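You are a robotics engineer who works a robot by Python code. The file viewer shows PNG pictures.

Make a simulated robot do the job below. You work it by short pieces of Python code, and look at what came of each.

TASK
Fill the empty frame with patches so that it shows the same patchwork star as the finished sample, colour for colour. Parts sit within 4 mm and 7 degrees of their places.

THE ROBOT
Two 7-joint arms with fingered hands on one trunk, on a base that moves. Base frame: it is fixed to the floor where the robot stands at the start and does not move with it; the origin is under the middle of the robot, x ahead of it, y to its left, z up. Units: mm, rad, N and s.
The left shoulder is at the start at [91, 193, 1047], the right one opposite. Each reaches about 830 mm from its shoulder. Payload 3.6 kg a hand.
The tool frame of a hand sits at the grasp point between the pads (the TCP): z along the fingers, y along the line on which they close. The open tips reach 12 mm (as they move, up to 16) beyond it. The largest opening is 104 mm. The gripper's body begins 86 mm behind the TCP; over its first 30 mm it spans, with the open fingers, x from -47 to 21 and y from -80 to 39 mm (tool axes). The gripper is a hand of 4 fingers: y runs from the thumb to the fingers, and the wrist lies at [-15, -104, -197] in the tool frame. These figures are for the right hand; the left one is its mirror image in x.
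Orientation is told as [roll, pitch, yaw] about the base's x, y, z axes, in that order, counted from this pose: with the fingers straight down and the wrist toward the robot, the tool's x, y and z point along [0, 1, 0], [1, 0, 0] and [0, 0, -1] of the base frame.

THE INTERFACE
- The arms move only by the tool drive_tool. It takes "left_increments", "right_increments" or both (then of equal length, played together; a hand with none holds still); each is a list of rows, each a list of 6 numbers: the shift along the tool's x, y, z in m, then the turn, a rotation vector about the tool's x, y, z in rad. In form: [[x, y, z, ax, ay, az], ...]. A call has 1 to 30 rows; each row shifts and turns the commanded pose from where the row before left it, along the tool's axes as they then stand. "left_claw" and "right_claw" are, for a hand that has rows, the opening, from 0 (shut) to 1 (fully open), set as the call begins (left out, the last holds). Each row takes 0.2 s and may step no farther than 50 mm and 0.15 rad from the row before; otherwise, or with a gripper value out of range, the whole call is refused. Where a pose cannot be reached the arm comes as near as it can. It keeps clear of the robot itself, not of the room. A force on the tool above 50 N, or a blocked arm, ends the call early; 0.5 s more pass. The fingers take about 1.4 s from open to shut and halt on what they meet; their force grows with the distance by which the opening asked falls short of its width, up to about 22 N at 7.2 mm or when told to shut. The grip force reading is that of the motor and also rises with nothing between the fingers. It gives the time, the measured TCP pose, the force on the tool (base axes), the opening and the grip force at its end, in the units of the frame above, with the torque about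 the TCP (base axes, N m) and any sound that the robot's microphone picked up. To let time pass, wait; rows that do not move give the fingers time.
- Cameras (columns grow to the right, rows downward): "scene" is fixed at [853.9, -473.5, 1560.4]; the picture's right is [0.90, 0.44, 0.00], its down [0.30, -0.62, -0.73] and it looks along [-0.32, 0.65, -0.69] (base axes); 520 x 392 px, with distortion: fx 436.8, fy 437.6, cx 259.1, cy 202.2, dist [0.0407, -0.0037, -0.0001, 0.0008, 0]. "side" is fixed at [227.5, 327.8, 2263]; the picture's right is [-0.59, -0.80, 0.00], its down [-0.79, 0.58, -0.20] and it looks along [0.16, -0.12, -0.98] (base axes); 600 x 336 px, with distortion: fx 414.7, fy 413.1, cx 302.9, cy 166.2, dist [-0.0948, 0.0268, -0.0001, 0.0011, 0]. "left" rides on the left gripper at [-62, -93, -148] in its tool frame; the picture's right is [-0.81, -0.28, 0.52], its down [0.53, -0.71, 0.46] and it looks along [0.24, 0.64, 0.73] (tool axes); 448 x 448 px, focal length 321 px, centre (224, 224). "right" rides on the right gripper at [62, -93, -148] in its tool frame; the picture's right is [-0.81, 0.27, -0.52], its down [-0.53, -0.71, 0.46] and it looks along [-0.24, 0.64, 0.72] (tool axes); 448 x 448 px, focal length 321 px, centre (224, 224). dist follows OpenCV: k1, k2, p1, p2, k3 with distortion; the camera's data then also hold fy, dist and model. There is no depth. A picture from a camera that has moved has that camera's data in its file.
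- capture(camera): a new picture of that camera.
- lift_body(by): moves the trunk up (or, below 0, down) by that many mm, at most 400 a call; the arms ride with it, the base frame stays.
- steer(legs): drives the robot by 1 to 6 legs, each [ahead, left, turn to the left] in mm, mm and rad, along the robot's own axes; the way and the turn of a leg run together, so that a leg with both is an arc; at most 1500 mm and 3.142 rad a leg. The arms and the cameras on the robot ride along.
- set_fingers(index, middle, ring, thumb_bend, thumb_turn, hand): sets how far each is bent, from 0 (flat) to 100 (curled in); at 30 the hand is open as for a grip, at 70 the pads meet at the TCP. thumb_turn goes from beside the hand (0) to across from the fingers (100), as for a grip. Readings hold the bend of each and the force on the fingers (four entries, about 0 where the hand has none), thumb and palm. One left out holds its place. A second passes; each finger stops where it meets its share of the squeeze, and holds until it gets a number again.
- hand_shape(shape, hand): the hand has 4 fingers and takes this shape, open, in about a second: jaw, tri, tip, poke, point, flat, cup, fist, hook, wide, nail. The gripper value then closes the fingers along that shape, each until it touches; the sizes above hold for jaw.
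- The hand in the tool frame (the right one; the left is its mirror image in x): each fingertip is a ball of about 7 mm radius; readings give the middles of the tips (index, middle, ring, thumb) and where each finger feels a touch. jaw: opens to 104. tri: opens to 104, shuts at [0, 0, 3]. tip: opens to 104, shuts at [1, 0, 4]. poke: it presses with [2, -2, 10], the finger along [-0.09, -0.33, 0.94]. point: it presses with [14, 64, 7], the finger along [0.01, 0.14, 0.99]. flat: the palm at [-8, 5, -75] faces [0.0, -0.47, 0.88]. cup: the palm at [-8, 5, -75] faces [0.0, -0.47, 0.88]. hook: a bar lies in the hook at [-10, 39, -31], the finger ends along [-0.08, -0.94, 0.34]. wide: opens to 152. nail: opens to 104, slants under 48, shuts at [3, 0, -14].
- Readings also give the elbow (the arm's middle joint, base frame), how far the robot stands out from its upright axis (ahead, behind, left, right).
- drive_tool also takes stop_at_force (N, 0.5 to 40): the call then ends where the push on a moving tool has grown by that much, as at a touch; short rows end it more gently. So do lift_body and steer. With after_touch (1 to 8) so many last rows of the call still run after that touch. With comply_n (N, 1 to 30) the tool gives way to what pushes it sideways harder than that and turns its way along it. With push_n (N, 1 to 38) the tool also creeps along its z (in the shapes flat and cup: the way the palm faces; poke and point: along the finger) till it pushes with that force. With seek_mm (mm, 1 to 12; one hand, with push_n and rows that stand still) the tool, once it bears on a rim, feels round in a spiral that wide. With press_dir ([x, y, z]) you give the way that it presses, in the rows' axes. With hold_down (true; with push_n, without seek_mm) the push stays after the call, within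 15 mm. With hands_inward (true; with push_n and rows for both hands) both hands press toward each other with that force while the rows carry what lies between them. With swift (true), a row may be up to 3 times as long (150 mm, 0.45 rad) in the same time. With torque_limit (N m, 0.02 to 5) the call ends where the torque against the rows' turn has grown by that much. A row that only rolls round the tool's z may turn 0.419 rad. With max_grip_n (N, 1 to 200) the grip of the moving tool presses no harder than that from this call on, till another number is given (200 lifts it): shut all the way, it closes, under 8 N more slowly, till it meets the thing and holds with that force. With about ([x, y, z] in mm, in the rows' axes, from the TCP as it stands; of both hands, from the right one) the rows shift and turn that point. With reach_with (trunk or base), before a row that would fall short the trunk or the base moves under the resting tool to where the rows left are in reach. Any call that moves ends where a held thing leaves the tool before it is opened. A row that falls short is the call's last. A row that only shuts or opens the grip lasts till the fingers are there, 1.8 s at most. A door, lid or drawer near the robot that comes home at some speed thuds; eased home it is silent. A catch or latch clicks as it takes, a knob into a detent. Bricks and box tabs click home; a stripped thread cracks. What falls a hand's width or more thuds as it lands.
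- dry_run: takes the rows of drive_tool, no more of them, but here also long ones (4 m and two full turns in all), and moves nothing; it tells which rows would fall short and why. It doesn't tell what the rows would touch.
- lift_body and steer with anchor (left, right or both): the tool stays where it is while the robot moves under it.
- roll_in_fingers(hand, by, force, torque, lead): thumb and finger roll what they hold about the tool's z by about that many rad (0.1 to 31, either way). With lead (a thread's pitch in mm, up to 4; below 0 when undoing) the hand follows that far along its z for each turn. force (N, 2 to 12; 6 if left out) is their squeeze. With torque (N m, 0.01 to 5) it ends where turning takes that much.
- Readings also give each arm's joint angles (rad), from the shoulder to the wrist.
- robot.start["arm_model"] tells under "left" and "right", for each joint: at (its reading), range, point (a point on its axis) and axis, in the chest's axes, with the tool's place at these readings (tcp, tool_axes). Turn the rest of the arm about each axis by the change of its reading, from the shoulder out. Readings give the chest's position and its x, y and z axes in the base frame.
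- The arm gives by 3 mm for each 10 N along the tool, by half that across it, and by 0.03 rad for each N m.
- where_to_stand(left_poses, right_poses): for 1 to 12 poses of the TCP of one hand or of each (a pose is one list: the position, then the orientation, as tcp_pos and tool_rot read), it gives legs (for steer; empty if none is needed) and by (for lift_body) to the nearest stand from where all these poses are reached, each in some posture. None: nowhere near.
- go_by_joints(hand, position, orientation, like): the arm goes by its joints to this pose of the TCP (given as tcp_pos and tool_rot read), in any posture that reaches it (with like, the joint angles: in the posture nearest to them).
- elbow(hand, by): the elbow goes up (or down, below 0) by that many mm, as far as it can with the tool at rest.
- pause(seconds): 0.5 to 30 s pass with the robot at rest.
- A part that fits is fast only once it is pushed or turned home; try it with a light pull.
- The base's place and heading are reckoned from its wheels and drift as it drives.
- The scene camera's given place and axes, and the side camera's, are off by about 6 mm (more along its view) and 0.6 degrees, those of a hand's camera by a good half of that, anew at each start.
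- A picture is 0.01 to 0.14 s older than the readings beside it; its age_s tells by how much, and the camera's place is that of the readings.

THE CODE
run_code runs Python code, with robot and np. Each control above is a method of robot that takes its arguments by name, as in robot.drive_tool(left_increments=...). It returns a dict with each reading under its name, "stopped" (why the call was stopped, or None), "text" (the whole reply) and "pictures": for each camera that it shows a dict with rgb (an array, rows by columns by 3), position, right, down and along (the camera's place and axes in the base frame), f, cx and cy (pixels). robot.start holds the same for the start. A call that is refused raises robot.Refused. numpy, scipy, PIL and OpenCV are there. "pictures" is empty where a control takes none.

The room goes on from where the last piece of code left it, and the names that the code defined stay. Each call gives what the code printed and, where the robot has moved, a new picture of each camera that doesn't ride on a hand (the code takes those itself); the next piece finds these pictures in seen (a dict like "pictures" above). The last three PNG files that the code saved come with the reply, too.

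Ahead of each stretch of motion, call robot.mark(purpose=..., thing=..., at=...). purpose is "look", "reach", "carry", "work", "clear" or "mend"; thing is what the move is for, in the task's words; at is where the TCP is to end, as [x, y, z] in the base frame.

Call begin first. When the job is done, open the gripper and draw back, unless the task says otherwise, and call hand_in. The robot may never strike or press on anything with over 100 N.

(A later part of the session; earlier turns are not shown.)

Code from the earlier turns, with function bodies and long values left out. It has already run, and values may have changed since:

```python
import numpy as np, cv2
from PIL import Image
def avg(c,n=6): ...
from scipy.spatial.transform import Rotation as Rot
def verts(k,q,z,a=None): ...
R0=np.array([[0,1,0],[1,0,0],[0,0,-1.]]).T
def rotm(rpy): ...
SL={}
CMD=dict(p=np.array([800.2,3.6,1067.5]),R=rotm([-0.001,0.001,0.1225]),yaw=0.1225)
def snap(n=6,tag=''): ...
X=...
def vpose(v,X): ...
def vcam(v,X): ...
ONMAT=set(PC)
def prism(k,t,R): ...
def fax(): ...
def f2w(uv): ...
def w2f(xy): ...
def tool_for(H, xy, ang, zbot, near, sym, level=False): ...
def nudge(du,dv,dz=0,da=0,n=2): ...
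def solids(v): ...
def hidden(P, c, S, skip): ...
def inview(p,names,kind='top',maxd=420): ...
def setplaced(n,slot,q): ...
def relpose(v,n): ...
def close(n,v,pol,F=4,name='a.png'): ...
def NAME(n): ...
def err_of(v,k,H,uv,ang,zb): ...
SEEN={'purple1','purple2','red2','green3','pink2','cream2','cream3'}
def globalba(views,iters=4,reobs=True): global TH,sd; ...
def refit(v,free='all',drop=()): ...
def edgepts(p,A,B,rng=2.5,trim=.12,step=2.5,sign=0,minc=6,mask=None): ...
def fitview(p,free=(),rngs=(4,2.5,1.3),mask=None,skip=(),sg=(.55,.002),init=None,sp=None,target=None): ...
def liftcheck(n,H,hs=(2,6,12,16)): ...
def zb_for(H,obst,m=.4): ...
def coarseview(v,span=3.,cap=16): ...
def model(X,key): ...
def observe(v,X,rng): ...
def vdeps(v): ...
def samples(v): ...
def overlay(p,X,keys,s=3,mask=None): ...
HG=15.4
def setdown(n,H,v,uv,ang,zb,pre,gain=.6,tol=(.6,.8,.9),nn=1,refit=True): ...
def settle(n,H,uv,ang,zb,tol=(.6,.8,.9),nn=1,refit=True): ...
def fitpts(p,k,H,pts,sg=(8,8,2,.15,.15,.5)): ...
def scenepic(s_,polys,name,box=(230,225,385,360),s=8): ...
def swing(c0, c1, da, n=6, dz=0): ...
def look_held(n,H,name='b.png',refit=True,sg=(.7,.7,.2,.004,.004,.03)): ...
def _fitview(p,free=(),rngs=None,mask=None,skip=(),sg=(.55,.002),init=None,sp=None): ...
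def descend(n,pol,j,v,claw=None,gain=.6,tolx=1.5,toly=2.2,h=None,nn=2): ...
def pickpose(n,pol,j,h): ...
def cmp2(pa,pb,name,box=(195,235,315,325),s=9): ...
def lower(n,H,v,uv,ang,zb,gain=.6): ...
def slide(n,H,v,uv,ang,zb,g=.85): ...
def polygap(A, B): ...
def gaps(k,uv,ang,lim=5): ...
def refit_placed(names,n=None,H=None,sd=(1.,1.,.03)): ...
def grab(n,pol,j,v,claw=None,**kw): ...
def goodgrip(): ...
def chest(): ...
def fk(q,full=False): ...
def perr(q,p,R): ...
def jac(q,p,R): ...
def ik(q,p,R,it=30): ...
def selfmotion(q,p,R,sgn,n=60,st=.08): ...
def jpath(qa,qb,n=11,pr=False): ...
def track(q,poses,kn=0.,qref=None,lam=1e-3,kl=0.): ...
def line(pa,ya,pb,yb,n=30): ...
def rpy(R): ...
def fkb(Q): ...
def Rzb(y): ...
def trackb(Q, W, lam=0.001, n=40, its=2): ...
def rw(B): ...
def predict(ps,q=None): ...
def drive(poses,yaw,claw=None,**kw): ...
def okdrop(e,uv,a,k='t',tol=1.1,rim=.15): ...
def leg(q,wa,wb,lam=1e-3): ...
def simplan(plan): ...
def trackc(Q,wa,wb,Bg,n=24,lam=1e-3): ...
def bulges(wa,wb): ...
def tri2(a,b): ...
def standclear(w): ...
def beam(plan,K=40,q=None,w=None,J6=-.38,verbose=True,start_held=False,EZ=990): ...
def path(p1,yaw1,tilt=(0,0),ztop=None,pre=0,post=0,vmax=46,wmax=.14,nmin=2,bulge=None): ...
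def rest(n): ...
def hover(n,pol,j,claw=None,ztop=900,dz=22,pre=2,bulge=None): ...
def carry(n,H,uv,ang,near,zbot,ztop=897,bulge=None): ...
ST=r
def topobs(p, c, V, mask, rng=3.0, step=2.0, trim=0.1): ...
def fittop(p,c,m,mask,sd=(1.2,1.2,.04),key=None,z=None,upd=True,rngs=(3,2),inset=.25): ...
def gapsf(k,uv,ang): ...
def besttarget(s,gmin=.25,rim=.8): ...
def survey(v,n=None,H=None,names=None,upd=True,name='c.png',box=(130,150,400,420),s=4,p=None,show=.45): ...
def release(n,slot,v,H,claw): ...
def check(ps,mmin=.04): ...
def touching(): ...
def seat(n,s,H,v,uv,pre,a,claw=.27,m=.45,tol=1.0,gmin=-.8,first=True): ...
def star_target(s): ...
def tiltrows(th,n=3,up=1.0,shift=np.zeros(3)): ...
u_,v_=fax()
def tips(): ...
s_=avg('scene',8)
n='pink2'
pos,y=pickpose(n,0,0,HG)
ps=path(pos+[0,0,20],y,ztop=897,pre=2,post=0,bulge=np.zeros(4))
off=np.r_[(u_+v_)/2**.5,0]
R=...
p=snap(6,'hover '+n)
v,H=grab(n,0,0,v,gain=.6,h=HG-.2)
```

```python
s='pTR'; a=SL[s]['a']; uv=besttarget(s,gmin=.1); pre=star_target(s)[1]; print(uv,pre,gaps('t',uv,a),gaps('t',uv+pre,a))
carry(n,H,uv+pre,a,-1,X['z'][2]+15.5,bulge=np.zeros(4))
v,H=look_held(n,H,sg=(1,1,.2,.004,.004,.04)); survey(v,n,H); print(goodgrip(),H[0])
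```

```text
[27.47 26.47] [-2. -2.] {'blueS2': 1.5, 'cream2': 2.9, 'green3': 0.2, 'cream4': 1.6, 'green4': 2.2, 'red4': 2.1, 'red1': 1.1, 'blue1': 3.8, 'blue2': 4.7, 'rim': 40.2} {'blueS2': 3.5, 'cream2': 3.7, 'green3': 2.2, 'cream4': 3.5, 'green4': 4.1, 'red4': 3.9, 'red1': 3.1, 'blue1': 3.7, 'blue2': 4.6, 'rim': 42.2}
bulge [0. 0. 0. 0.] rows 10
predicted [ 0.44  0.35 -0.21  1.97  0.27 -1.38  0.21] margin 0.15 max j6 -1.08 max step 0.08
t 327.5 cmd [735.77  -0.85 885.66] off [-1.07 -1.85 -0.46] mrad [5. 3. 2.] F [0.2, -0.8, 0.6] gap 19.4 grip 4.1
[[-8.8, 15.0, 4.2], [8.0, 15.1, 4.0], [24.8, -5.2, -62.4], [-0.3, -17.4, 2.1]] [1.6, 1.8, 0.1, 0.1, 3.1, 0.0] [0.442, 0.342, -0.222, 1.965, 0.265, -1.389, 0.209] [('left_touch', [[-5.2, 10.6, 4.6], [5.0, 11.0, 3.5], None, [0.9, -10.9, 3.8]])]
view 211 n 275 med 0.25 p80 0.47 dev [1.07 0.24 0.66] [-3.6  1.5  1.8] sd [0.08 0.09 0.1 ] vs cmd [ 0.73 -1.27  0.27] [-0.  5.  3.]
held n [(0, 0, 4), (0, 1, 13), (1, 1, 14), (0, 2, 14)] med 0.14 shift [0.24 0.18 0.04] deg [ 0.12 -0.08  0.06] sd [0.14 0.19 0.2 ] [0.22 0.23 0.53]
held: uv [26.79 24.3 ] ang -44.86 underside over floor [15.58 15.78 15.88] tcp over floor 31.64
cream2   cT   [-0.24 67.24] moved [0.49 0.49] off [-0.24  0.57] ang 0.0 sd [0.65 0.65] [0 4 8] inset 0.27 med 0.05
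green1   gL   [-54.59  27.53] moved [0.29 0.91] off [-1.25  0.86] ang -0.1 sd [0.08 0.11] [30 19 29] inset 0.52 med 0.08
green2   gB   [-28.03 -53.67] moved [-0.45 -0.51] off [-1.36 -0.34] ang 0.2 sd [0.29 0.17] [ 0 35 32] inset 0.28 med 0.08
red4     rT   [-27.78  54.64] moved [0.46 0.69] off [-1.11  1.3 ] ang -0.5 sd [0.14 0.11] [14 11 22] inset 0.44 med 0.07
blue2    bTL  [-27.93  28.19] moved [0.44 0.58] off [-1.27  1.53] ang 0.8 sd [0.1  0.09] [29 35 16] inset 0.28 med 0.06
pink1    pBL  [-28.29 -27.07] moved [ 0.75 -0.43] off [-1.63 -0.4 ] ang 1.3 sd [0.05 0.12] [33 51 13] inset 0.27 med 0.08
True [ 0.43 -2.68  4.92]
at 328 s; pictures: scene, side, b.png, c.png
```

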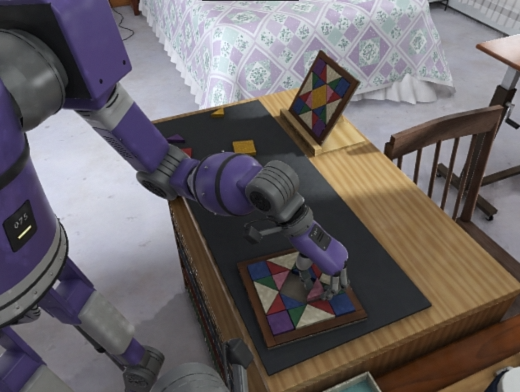

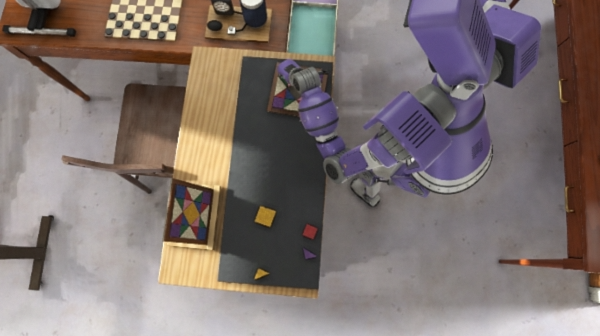

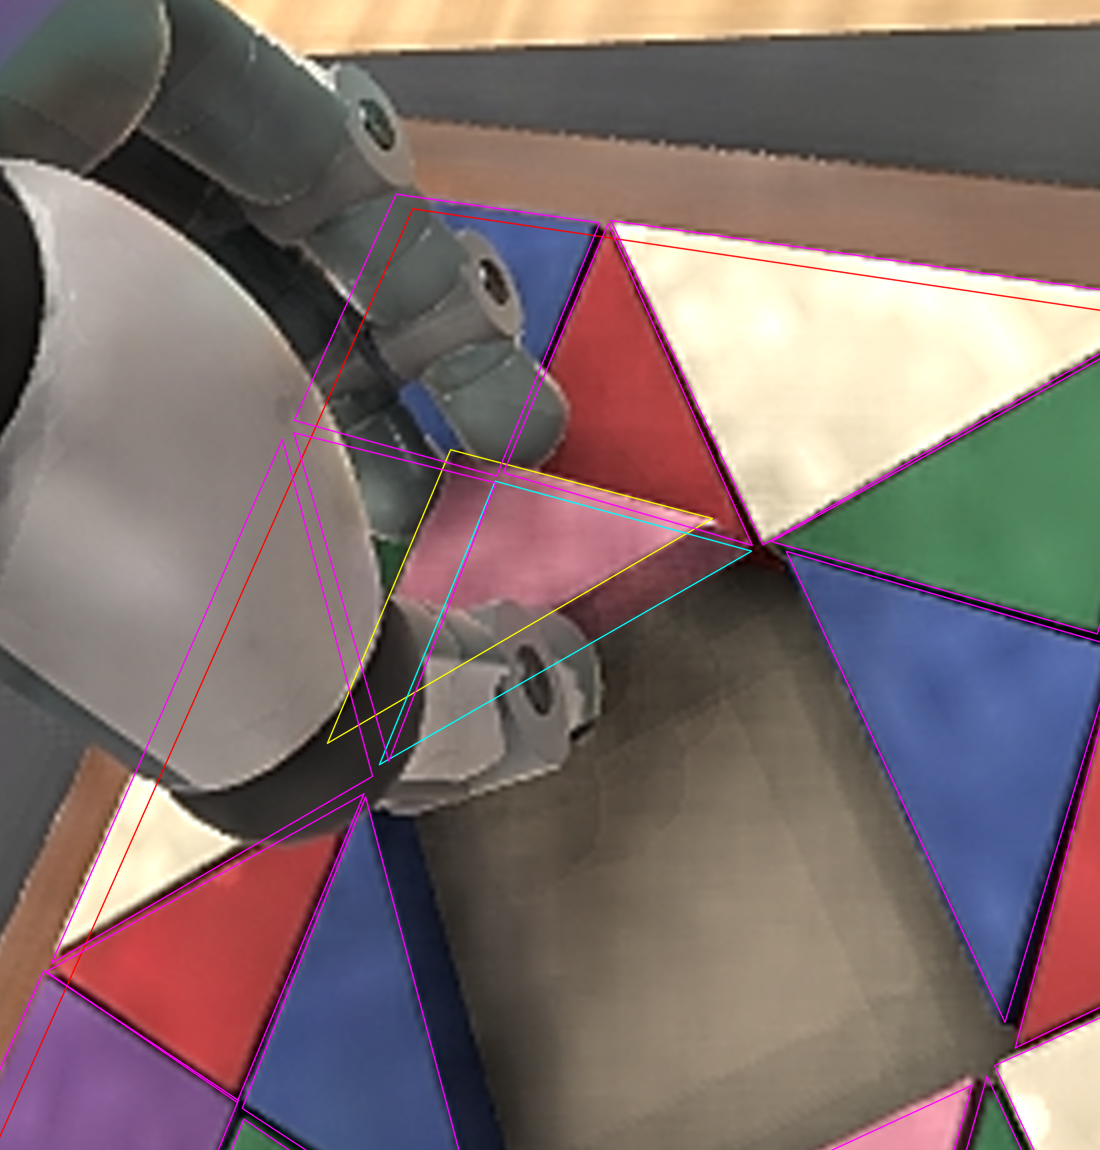

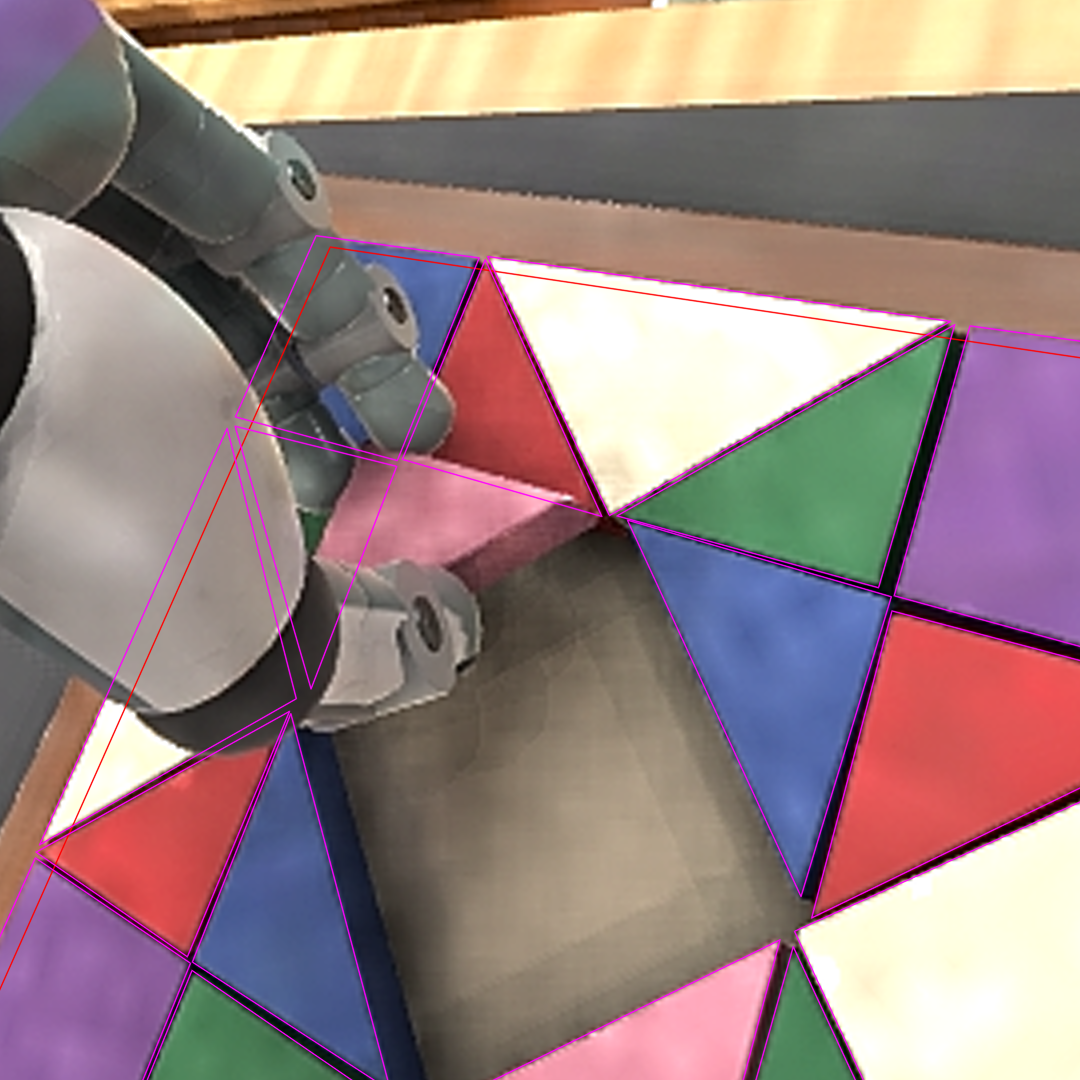

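```python
uv=besttarget(s,gmin=.0); print(uv,gaps('t',uv,a))
v=seat(n,s,H,v,uv,pre,a,claw=.27,m=.45,gmin=-1.1,tol=.8)
```

```text
[27.47 26.67] {'blueS2': 1.2, 'cream2': 3.0, 'green3': 0.0, 'cream4': 1.6, 'green4': 1.8, 'red4': 2.3, 'red1': 1.1, 'blue1': 3.8, 'blue2': 4.6, 'rim': 40.2}
t 328.6 cmd [735.75  -0.94 879.45] off [-2.25  1.24  0.45] mrad [5. 2. 1.] F [-0.1, 1.1, -0.2] gap 19.4 grip 3.4
view 212 n 278 med 0.3 p80 0.45 dev [1.25 0.81 0.43] [-3.1  0.8  2. ] sd [0.06 0.09 0.09] vs cmd [-0.53  1.45  0.42] [-0.  2.  3.]
held: uv [24.04 25.26] ang -44.84 underside over floor [9.55 9.67 9.78] tcp over floor 25.57
  err [ 1.42 -0.61 -0.43 -0.16] [1.6, 1.8, 0.0, 0.0, 3.0, 0.0] [[-4.6, 10.7, 4.0], [6.0, 10.3, 3.6], None, [0.2, -10.0, 3.8]]
[-0.1, 1.1, -0.2]
  now {'blueS2': 4.5, 'cream2': 3.4, 'green3': 1.5, 'cream4': 4.8, 'red4': 3.8, 'red1': 4.4, 'blue2': 3.2, 'rim': 42.4}
t 329.6 cmd [738.97  -2.34 879.13] off [ 0.13 -0.46 -1.03] mrad [5. 2. 4.] F [-0.7, 0.3, -0.2] gap 19.3 grip 3.8
view 213 n 277 med 0.25 p80 0.43 dev [0.66 0.61 0.85] [-3.5  0.1  1.7] sd [0.06 0.08 0.09] vs cmd [0.6  0.55 0.08] [-1.  2.  5.]
held: uv [28.72 26.75] ang -44.86 underside over floor [8.9  9.   9.14] tcp over floor 24.91
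   [-0.7, 0.3, -0.2] [1.4, 2.0, 0.1, 0.1, 3.3, 0.0] [[-5.1, 11.2, 4.1], [4.5, 11.2, 3.6], None, [0.0, -11.0, 4.0]]
  now {'blueS2': 1.1, 'cream2': 3.8, 'green3': -0.0, 'cream4': 0.7, 'green4': 1.2, 'red4': 2.5, 'red1': -0.3, 'blue1': 2.9, 'rim': 38.9}
t 330.2 cmd [738.2   -1.68 879.21] off [-1.5   1.28 -0.71] mrad [5. 2. 6.] F [0.1, -0.8, -0.6] gap 19.3 grip 4.1
view 214 n 278 med 0.27 p80 0.42 dev [1.09 0.6  0.35] [-3.6  0.4  1.5] sd [0.06 0.08 0.09] vs cmd [0.68 1.11 0.06] [-1.  2.  7.]
held: uv [27.37 27.11] ang -44.85 underside over floor [8.95 9.06 9.18] tcp over floor 24.97
   [0.1, -0.8, -0.6] [1.6, 1.8, 0.0, 0.0, 3.0, 0.0] [[-5.1, 10.9, 3.4], [5.1, 11.1, 4.8], None, [-0.3, -10.6, 4.0]]
  now {'blueS2': 1.1, 'cream2': 2.6, 'green3': -0.4, 'cream4': 2.0, 'green4': 1.8, 'red4': 1.9, 'red1': 1.1, 'blue1': 4.1, 'blue2': 4.3, 'rim': 40.2}
t 331.6 cmd [738.2   -1.68 879.21] off [-1.5   1.38 -0.71] mrad [5. 2. 6.] F [0.0, 0.5, 0.1] gap 28.0 grip 0.1
view 215 n 311 med 0.26 p80 0.47 dev [1.07 0.56 0.34] [-4.   1.4  1. ] sd [0.06 0.08 0.09] vs cmd [0.66 1.14 0.05] [-1.  3.  6.]
[0.0, 0.1, 0.1, 0.0, 0.0, 0.0]
green3   gT   [27.2  54.04] moved [-0.   1.3] off [0.54 0.71] ang 0.7 sd [0.86 0.88] [ 0  0 11] inset 0.29 med 0.15
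red1     rR   [54.87 27.41] moved [0.63 0.49] off [1.54 0.74] ang 0.0 sd [0.16 0.08] [26 35 15] inset 0.51 med 0.08
pink2    pTR  [28.94 27.94] moved [1.57 0.81] off [2.28 1.27] ang -0.0 sd [0.12 0.12] [16 19 26] inset 0.32 med 0.10
at 332 s; pictures: scene, side, b.png, c.png
```

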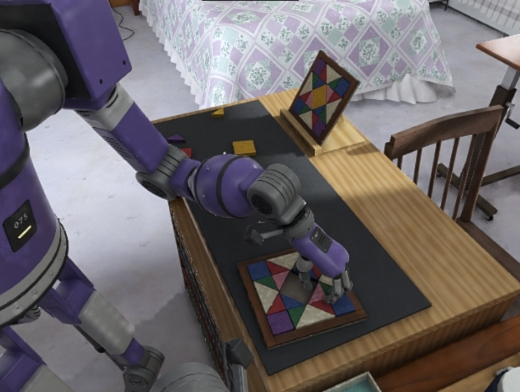

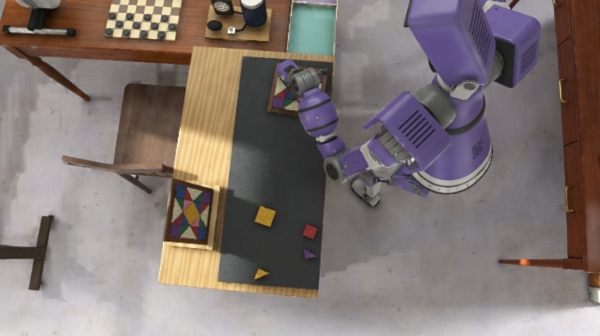

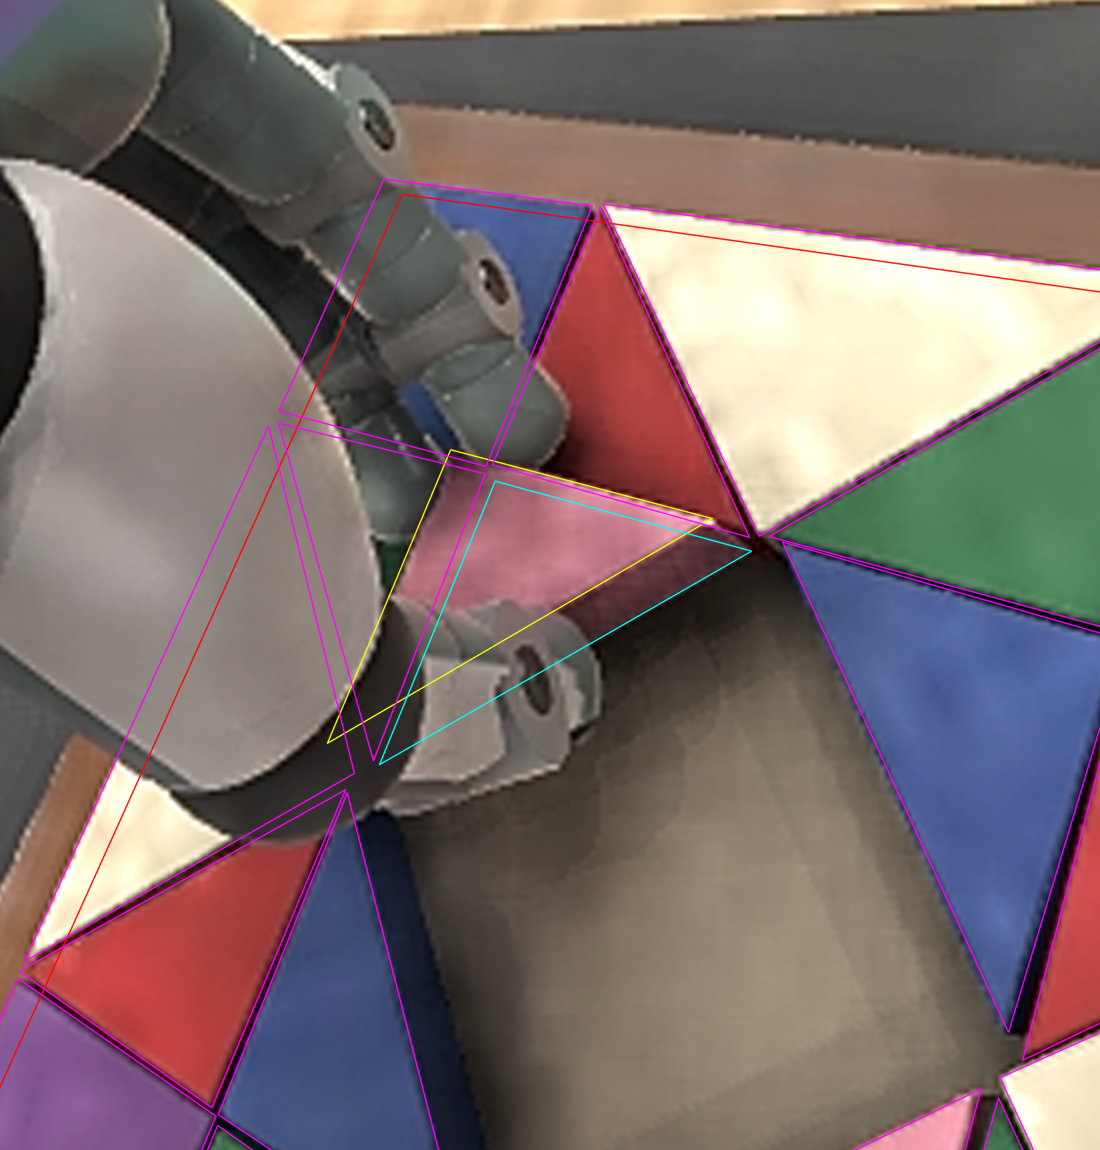

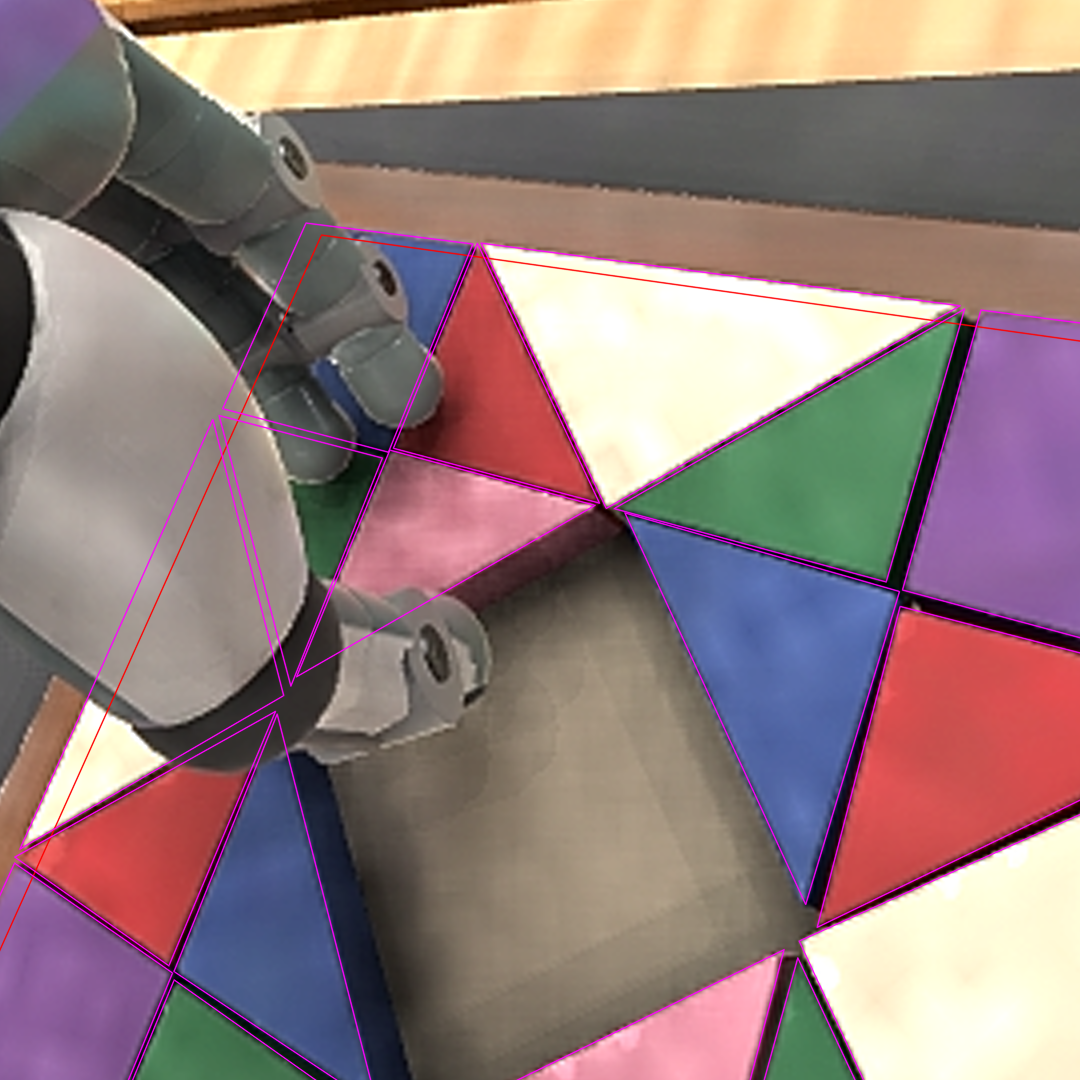

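```python
aY=SL['Y']['a']
def ybest():
    best=None
    for du in np.arange(-2,2.01,.2):
        for dv in np.arange(-2,2.01,.2):
            g=gapsf('S',np.array([du,dv]),aY); g.pop('rim'); c=min(g.values())
            if best is None or c>best[0]: best=(c,np.array([du,dv]))
    return best
b=ybest(); print(b,gaps('S',b[1],aY))
n='yellow'; print(X['p_yellow'],[np.degrees(pickpose(n,0,j,HG)[1]) for j in range(4)])
v=hover(n,0,3,claw=.63,bulge=np.zeros(4))
```

```text
(np.float64(1.7612081314466213), array([ 0.6, -0.2])) {'cream2': 2.1, 'cream3': 3.0, 'cream1': 1.8, 'green3': 2.3, 'red2': 2.8, 'red3': 2.4, 'green1': 4.0, 'cream4': 1.9, 'green4': 2.1, 'green2': 3.2, 'red4': 4.2, 'red1': 3.1, 'blue1': 2.0, 'blue2': 3.3, 'pink1': 1.9, 'pink2': 3.2, 'rim': 40.6}
[393.82 359.36   2.18] [np.float64(125.00325695077345), np.float64(-144.99674304922655), np.float64(-54.99674304922655), np.float64(35.00325695077345)]
bulge [0. 0. 0. 0.] rows 15
predicted [-0.52  0.47  1.02  1.88  1.   -1.02 -0.16] margin 0.26 max j6 -1.02 max step 0.07
t 335.0 cmd [394.7  361.07 885.62] off [-1.    3.63 -1.52] mrad [-3. -7. -3.] F [0.4, 0.0, -0.6] gap 63.7 grip 0.1
coarse 11.4 [-0.5  0.5] -2.0
held n [(0, 0, 22), (1, 0, 23), (0, 1, 34), (0, 2, 32)] med 0.08 shift [-0.34  0.08 -0.  ] deg [-0.02  0.03  2.15] sd [0.05 0.05 0.01] [0.06 0.06 0.15]
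far view 216 vs cmd [-1.07  3.24 -1.84] [-3. -7. -2.]
yellow [392.98 359.93   2.18] in tool [-3.07 -3.14 24.58] [-0.506, 0.469, 1.028, 1.866, 1.007, -1.021, -0.183] [105.7, 98.8, 1074.4]
at 335 s; pictures: scene, side, a.png
```

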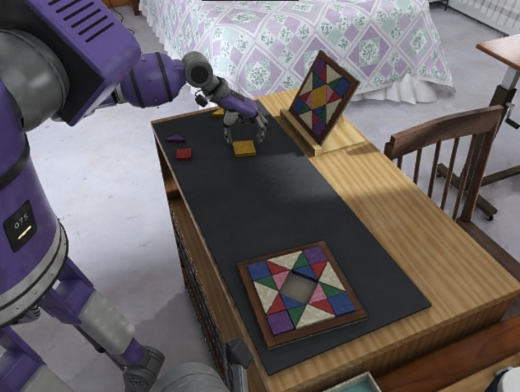

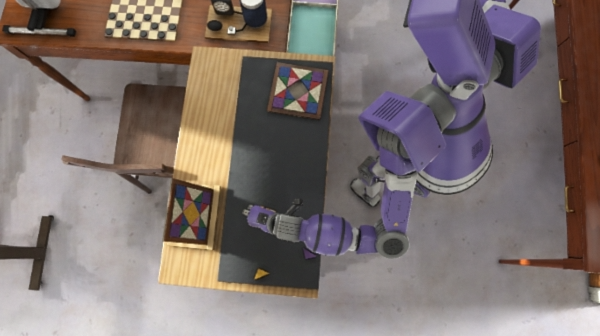

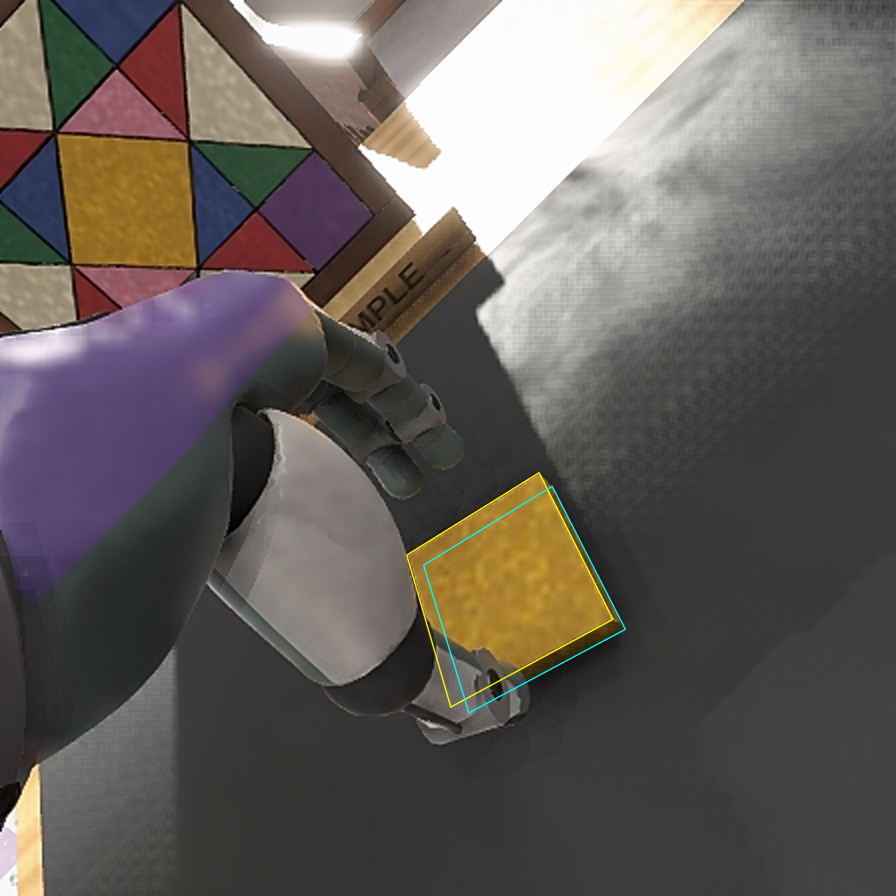

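```python
print(ST['left_fingertips'],ST['left_finger_gap'])
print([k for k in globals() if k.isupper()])
```

```text
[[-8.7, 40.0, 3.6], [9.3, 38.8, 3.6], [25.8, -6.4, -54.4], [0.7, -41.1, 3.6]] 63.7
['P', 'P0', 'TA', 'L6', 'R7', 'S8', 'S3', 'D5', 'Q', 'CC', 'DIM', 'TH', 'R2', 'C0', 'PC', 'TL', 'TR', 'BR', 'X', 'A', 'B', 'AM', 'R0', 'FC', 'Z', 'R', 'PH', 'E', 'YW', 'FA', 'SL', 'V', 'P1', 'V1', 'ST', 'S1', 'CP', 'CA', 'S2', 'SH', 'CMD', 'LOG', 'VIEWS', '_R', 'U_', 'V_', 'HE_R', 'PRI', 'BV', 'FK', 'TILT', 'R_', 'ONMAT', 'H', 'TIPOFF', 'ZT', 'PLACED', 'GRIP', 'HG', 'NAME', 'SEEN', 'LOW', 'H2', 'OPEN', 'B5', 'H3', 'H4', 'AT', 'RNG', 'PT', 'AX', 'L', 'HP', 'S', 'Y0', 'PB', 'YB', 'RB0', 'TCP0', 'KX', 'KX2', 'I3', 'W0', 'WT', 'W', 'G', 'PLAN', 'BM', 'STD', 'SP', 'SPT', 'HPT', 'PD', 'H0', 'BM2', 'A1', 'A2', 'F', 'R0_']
at 335 s; pictures: none, as the robot has not moved
```

```python
v,H=grab(n,0,3,v,gain=.65,h=HG-.1,tolx=1.3); print(goodgrip(),H[0],np.degrees(Rot.from_matrix(H[1]).as_euler('xyz')),ST['left_ft_force'])
```

```text
t 336.3 cmd [393.85 361.65 863.82] off [-0.25 -0.85 -1.02] mrad [ 6. -3. -4.] F [0.2, -0.1, 0.1] gap 63.7 grip 0.2
coarse 10.8 [ 0.5 -1. ] 0.0
held n [(0, 0, 21), (1, 0, 21), (0, 1, 35), (1, 1, 34), (0, 2, 27)] med 0.11 shift [-0.09  0.07 -0.  ] deg [-0.03  0.05  0.04] sd [0.05 0.04 0.01] [0.06 0.06 0.14]
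far view 217 vs cmd [ 0.74 -1.13 -0.67] [ 6. -3. -4.]
  patch in tool [-0.57 -1.87  3.93] err [ 0.33 -0.17 -0.39] [0.1, 0.0, 0.1, 0.0, 0.0, 0.0]
t 337.4 cmd [394.37 360.86 863.34] off [-0.77 -0.06 -0.44] mrad [ 2. -1. -1.] F [-0.2, 0.2, 0.1] gap 52.7 grip 4.2
[[-8.2, 34.5, 3.6], [9.2, 33.1, 3.9], [25.0, -7.1, -57.4], [0.0, -33.7, 2.8]] [1.3, 1.7, 0.0, 0.0, 3.2, 0.0] [-0.485, 0.449, 0.983, 1.84, 0.972, -0.977, -0.202] [('left_touch', [[-7.5, 28.3, 4.2], [8.8, 27.8, 4.0], None, [-0.5, -27.7, 2.7]])]
far view 218 vs cmd [ 0.23 -0.33 -0.09] [ 2. -1. -1.]
coarse 10.0 [0. 1.] 0.0
held n [(0, 0, 16), (1, 0, 17), (0, 1, 35), (1, 1, 34), (0, 2, 11)] med 0.06 shift [-0.11  0.    0.11] deg [ 0.21  0.04 -0.58] sd [0.05 0.1  0.14] [0.14 0.15 0.14]
in hand [-0.68 -0.87  4.15]
True [-0.68 -0.87  4.15] [-179.45   -0.11   -0.85] [-0.2, 0.2, 0.1]
at 337 s; pictures: scene, side, a.png
```

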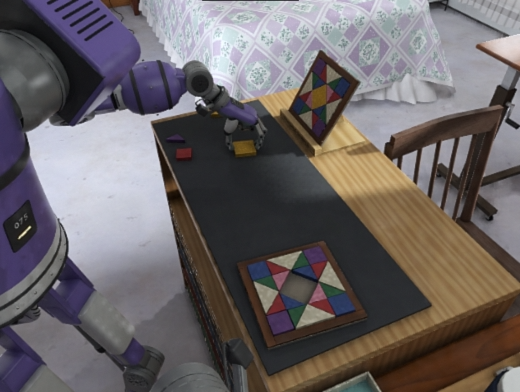

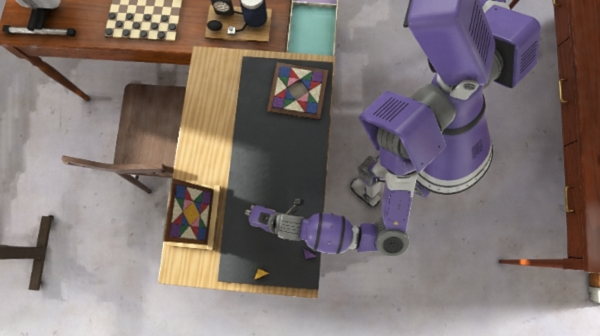

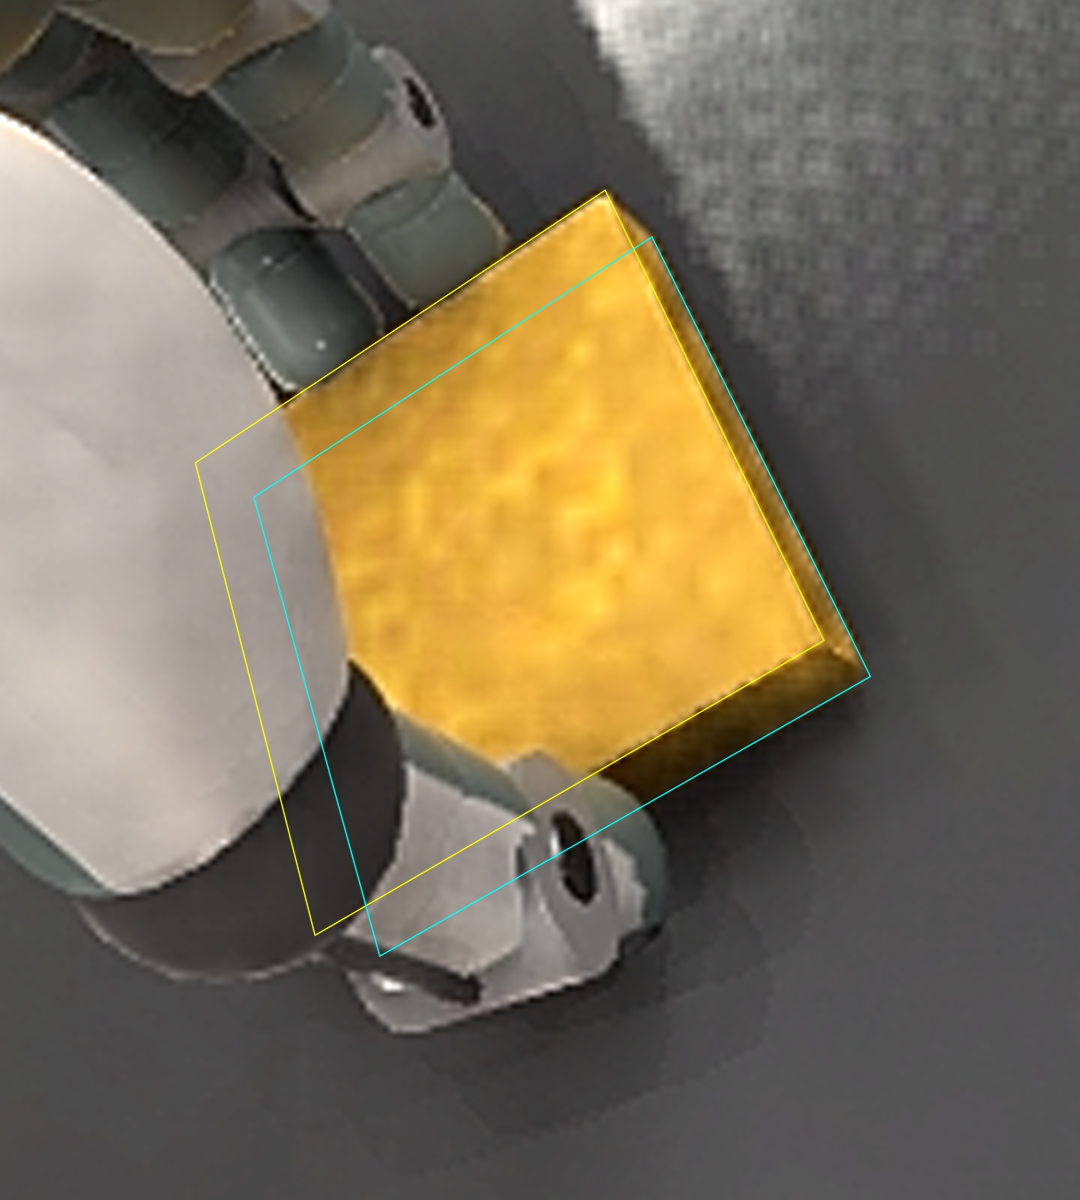

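```python
s='Y'; a=aY; uv=np.array([.6,-.1])
pos,y,tl=tool_for(H,f2w(uv),X['fr'][2]+a,X['z'][2]+15,np.radians(-1),4); print(pos,np.degrees(y))
robot.mark(purpose='carry',thing=NAME(n),at=[float(x) for x in pos])
H2=liftcheck(n,H); print(H2[0],goodgrip())
if goodgrip() and np.linalg.norm(H2[0]-H[0])<1.5:
    H=H2; carry(n,H,uv,a,-1,X['z'][2]+15.5,bulge=np.zeros(4))
    v,H=look_held(n,H,sg=(1,1,.2,.004,.004,.04)); survey(v,n,H); print(goodgrip(),H[0])
```

```text
[698.92   0.73 884.43] -1.6556282347690954
t 338.7 cmd [394.37 360.86 879.34] off [ 1.03 -0.76  0.66] mrad [ 4.  0. -1.] F [0.7, 0.6, -0.2] gap 51.5 grip 4.1
[[-8.5, 33.4, 4.0], [9.2, 33.1, 3.9], [24.8, -5.8, -61.7], [0.2, -35.2, 2.9]] [1.4, 2.1, 0.1, 0.0, 3.4, 0.1] [-0.503, 0.461, 1.012, 1.878, 0.981, -1.012, -0.173] [('left_touch', [[-8.9, 27.6, 4.2], [9.0, 27.2, 4.3], None, [0.0, -29.2, 2.9]])]
held n [(0, 0, 18), (1, 0, 18), (0, 1, 34), (1, 1, 34), (0, 2, 9)] med 0.07 shift [-0.07 -0.38  0.  ] deg [ 1.09 -0.58 -0.09] sd [0.09 0.21 0.38] [0.29 0.32 0.15]
[-0.75 -1.26  4.15] True
bulge [0. 0. 0. 0.] rows 16
predicted [ 0.32  0.38 -0.18  2.09  0.29 -1.39  0.2 ] margin 0.22 max j6 -1.01 max step 0.07
t 342.2 cmd [699.45   0.87 884.93] off [ 2.15  0.93 -2.03] mrad [ 1.  7. -1.] F [-0.1, 0.3, -0.4] gap 52.0 grip 4.5
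[[-8.5, 33.4, 4.0], [9.2, 33.1, 3.9], [24.8, -5.8, -61.7], [-0.1, -33.9, 3.3]] [1.5, 2.1, 0.1, 0.0, 3.6, 0.0] [0.333, 0.372, -0.18, 2.079, 0.286, -1.398, 0.194] [('left_touch', [[-8.0, 26.9, 3.8], [9.3, 27.0, 4.6], None, [-0.2, -28.1, 4.1]])]
view 219 n 307 med 0.25 p80 0.42 dev [0.62 0.76 1.15] [-3.2 -0.8  2.1] sd [0.07 0.06 0.08] vs cmd [ 2.8   0.38 -0.2 ] [-3.  5.  3.]
held n [(0, 0, 16), (1, 0, 17), (0, 1, 34), (1, 1, 34), (0, 2, 9)] med 0.13 shift [ 0.09 -0.22 -0.05] deg [-0.09  0.28  0.28] sd [0.05 0.11 0.18] [0.18 0.19 0.15]
held: uv [1.97 1.95] ang 44.87 underside over floor [16.   16.53 14.72 14.2 ] tcp over floor 30.44
blueS1   sBL  [-60.84 -60.29] moved [-0.58  0.22] off [-0.84 -0.29] ang -0.0 sd [0.11 0.08] [ 0  4 44 29] inset 0.15 med 0.07
red2     rL   [-55.18 -26.93] moved [-1.45 -0.21] off [-1.85 -0.26] ang 1.6 sd [0.09 0.07] [28 48 31] inset 0.57 med 0.11
red1     rR   [54.29 27.49] moved [-0.58  0.08] off [0.95 0.83] ang -0.1 sd [0.55 0.21] [ 0 22 11] inset 0.30 med 0.06
True [-0.66 -1.48  4.1 ]
at 342 s; pictures: scene, side, b.png, c.png
```

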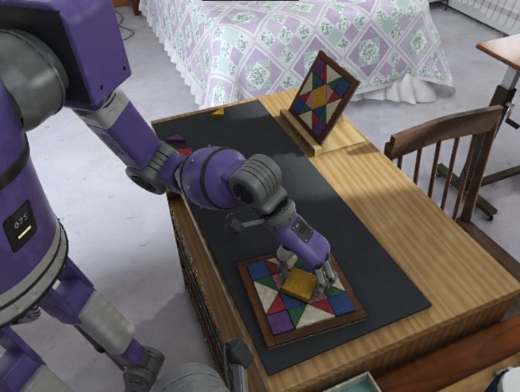

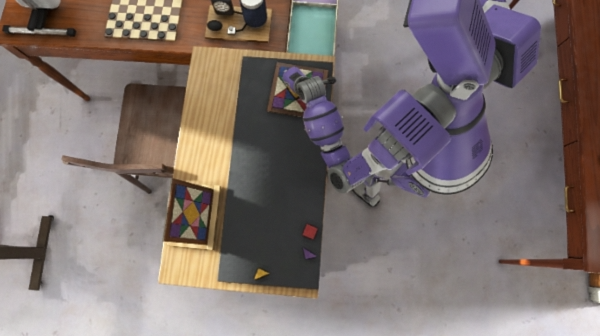

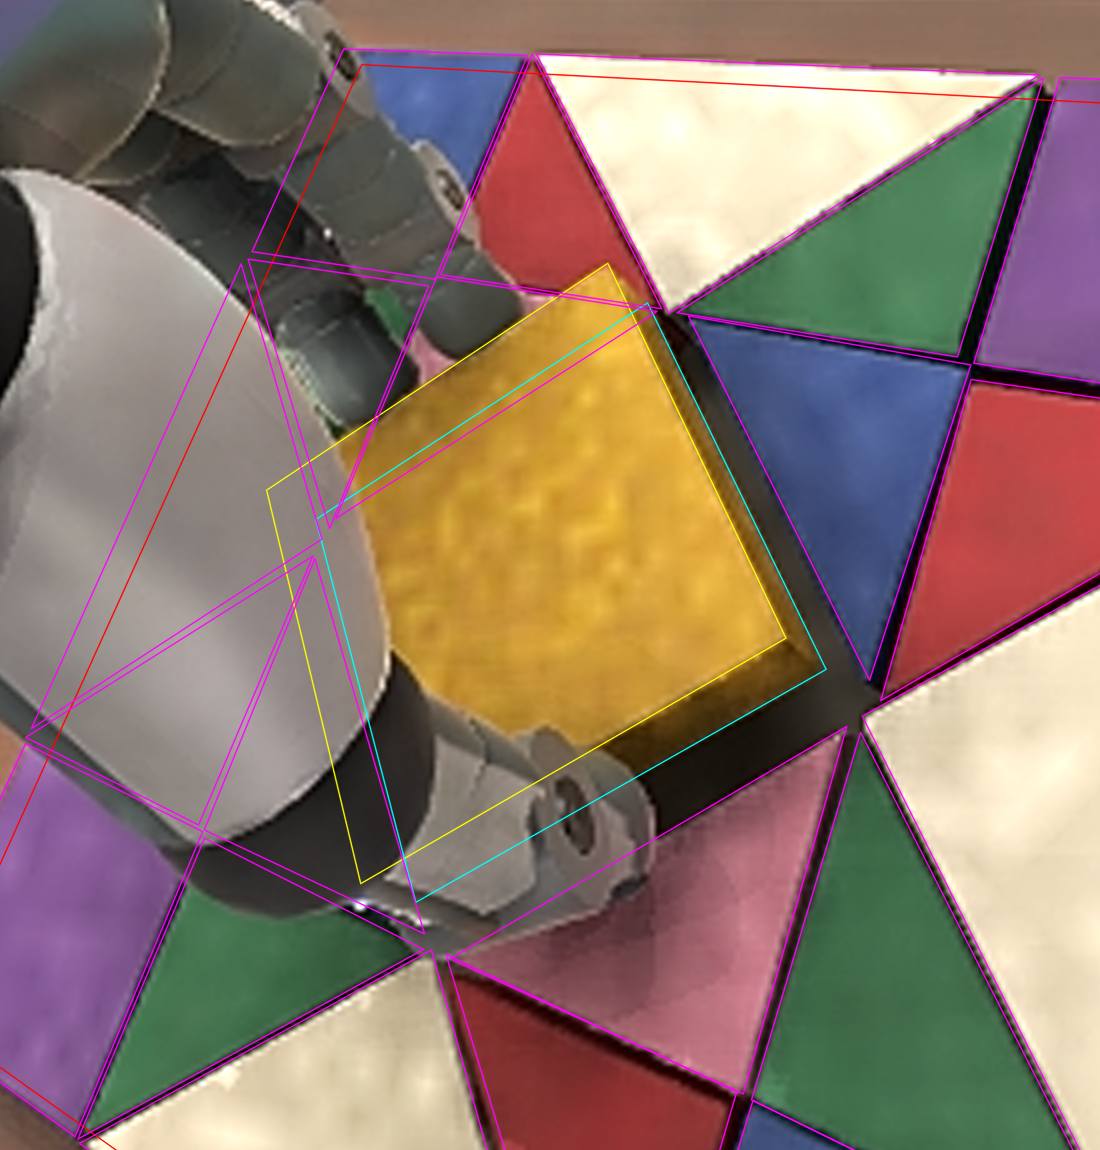

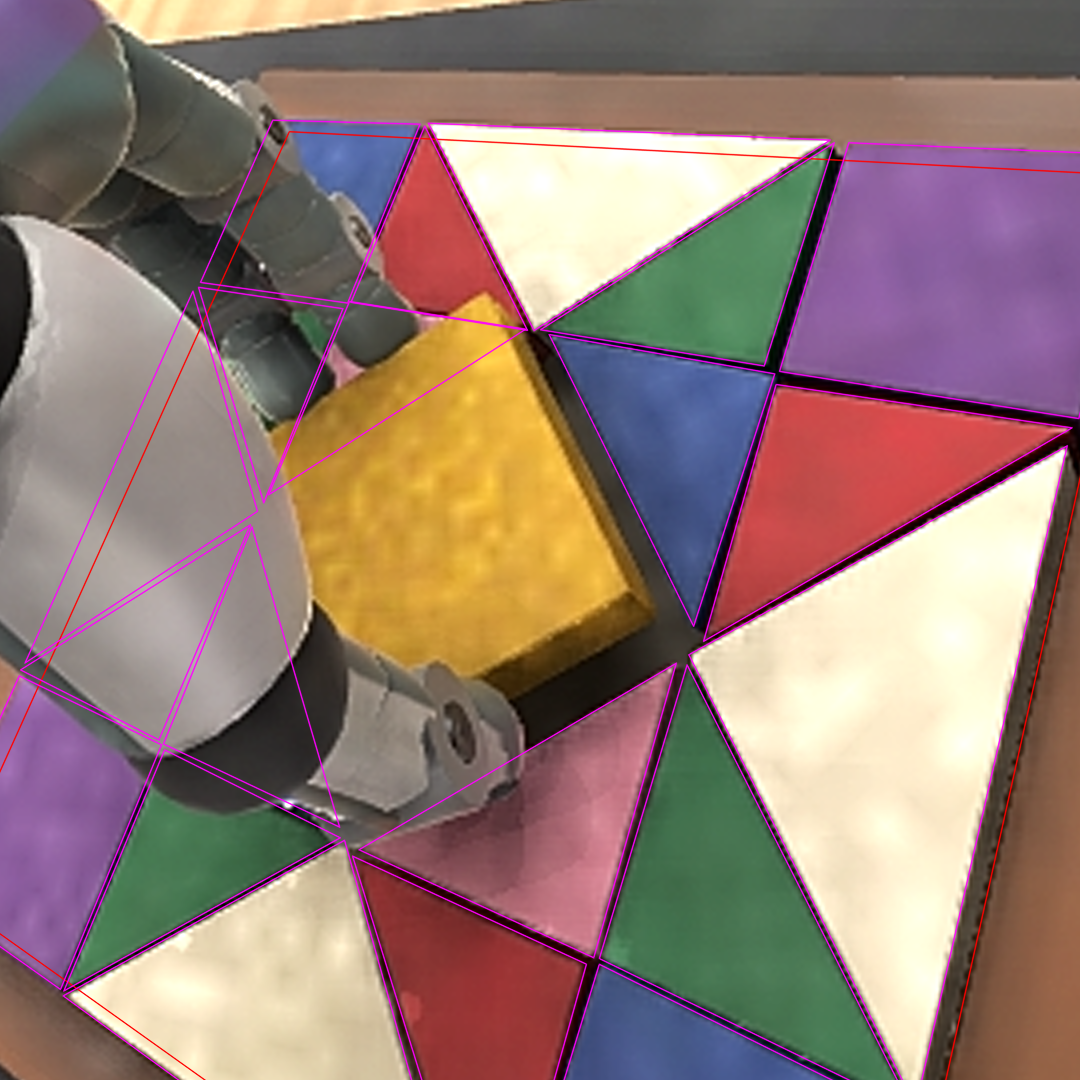

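```python
def corners():
    tp,tR=vpose(v,X); T,B=prism('S',tp+tR@H[0],tR@H[1]); print([(tuple(np.round(w2f(b),1)),round(b[2]-X['z'][2],1)) for b in B])
corners()
b=ybest(); print(b); uv=b[1]
e=err_of(v,'S',H,uv,a,13.2); print(e)
nudge(e[0]*.85,e[1]*.85,e[2]*.85,e[3]*.8,n=3)
v,_=look_held(n,H,refit=False); corners(); e=err_of(v,'S',H,uv,a,10.1); print(e,gaps('S',uv-e[:2],a-np.radians(e[3])),ST['left_ft_force'],ST['left_finger forces'])
```

```text
[((np.float64(-37.3), np.float64(2.0)), np.float64(16.0)), ((np.float64(1.9), np.float64(-37.3)), np.float64(16.5)), ((np.float64(41.2), np.float64(1.8)), np.float64(14.7)), ((np.float64(2.0), np.float64(41.2)), np.float64(14.2))]
(np.float64(1.8374663040659067), array([ 0.4, -0. ]))
[-1.62 -2.04 -2.16  0.13]
t 343.1 cmd [697.25   0.64 883.1 ] off [ 0.65 -0.64 -0.8 ] mrad [ 3.  5. -0.] F [0.2, 0.4, 0.3] gap 52.0 grip 4.6
view 220 n 295 med 0.22 p80 0.38 dev [0.4  1.15 0.41] [-6.6 -1.1  1.5] sd [0.07 0.07 0.08] vs cmd [ 1.13  0.39 -0.32] [-5.  4.  1.]
held: uv [-0.54 -0.99] ang 44.87 underside over floor [13.94 14.6  12.86 12.2 ] tcp over floor 28.48
[((np.float64(-39.8), np.float64(-0.9)), np.float64(13.9)), ((np.float64(-0.6), np.float64(-40.2)), np.float64(14.6)), ((np.float64(38.7), np.float64(-1.1)), np.float64(12.9)), ((np.float64(-0.5), np.float64(38.2)), np.float64(12.2))]
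[ 0.9   0.89 -3.3   0.13] {'cream2': 2.7, 'cream3': 2.8, 'cream1': 0.6, 'green3': 3.5, 'red2': 3.4, 'red3': 2.3, 'green1': 3.3, 'cream4': 3.3, 'green4': 3.2, 'green2': 1.7, 'red4': 4.0, 'red1': 4.1, 'blue1': 2.0, 'blue2': 3.0, 'pink1': 0.8, 'pink2': 4.4, 'rim': 40.3} [0.2, 0.4, 0.3] [1.5, 2.1, 0.1, 0.0, 3.7, 0.1]
at 343 s; pictures: scene, side, b.png
```

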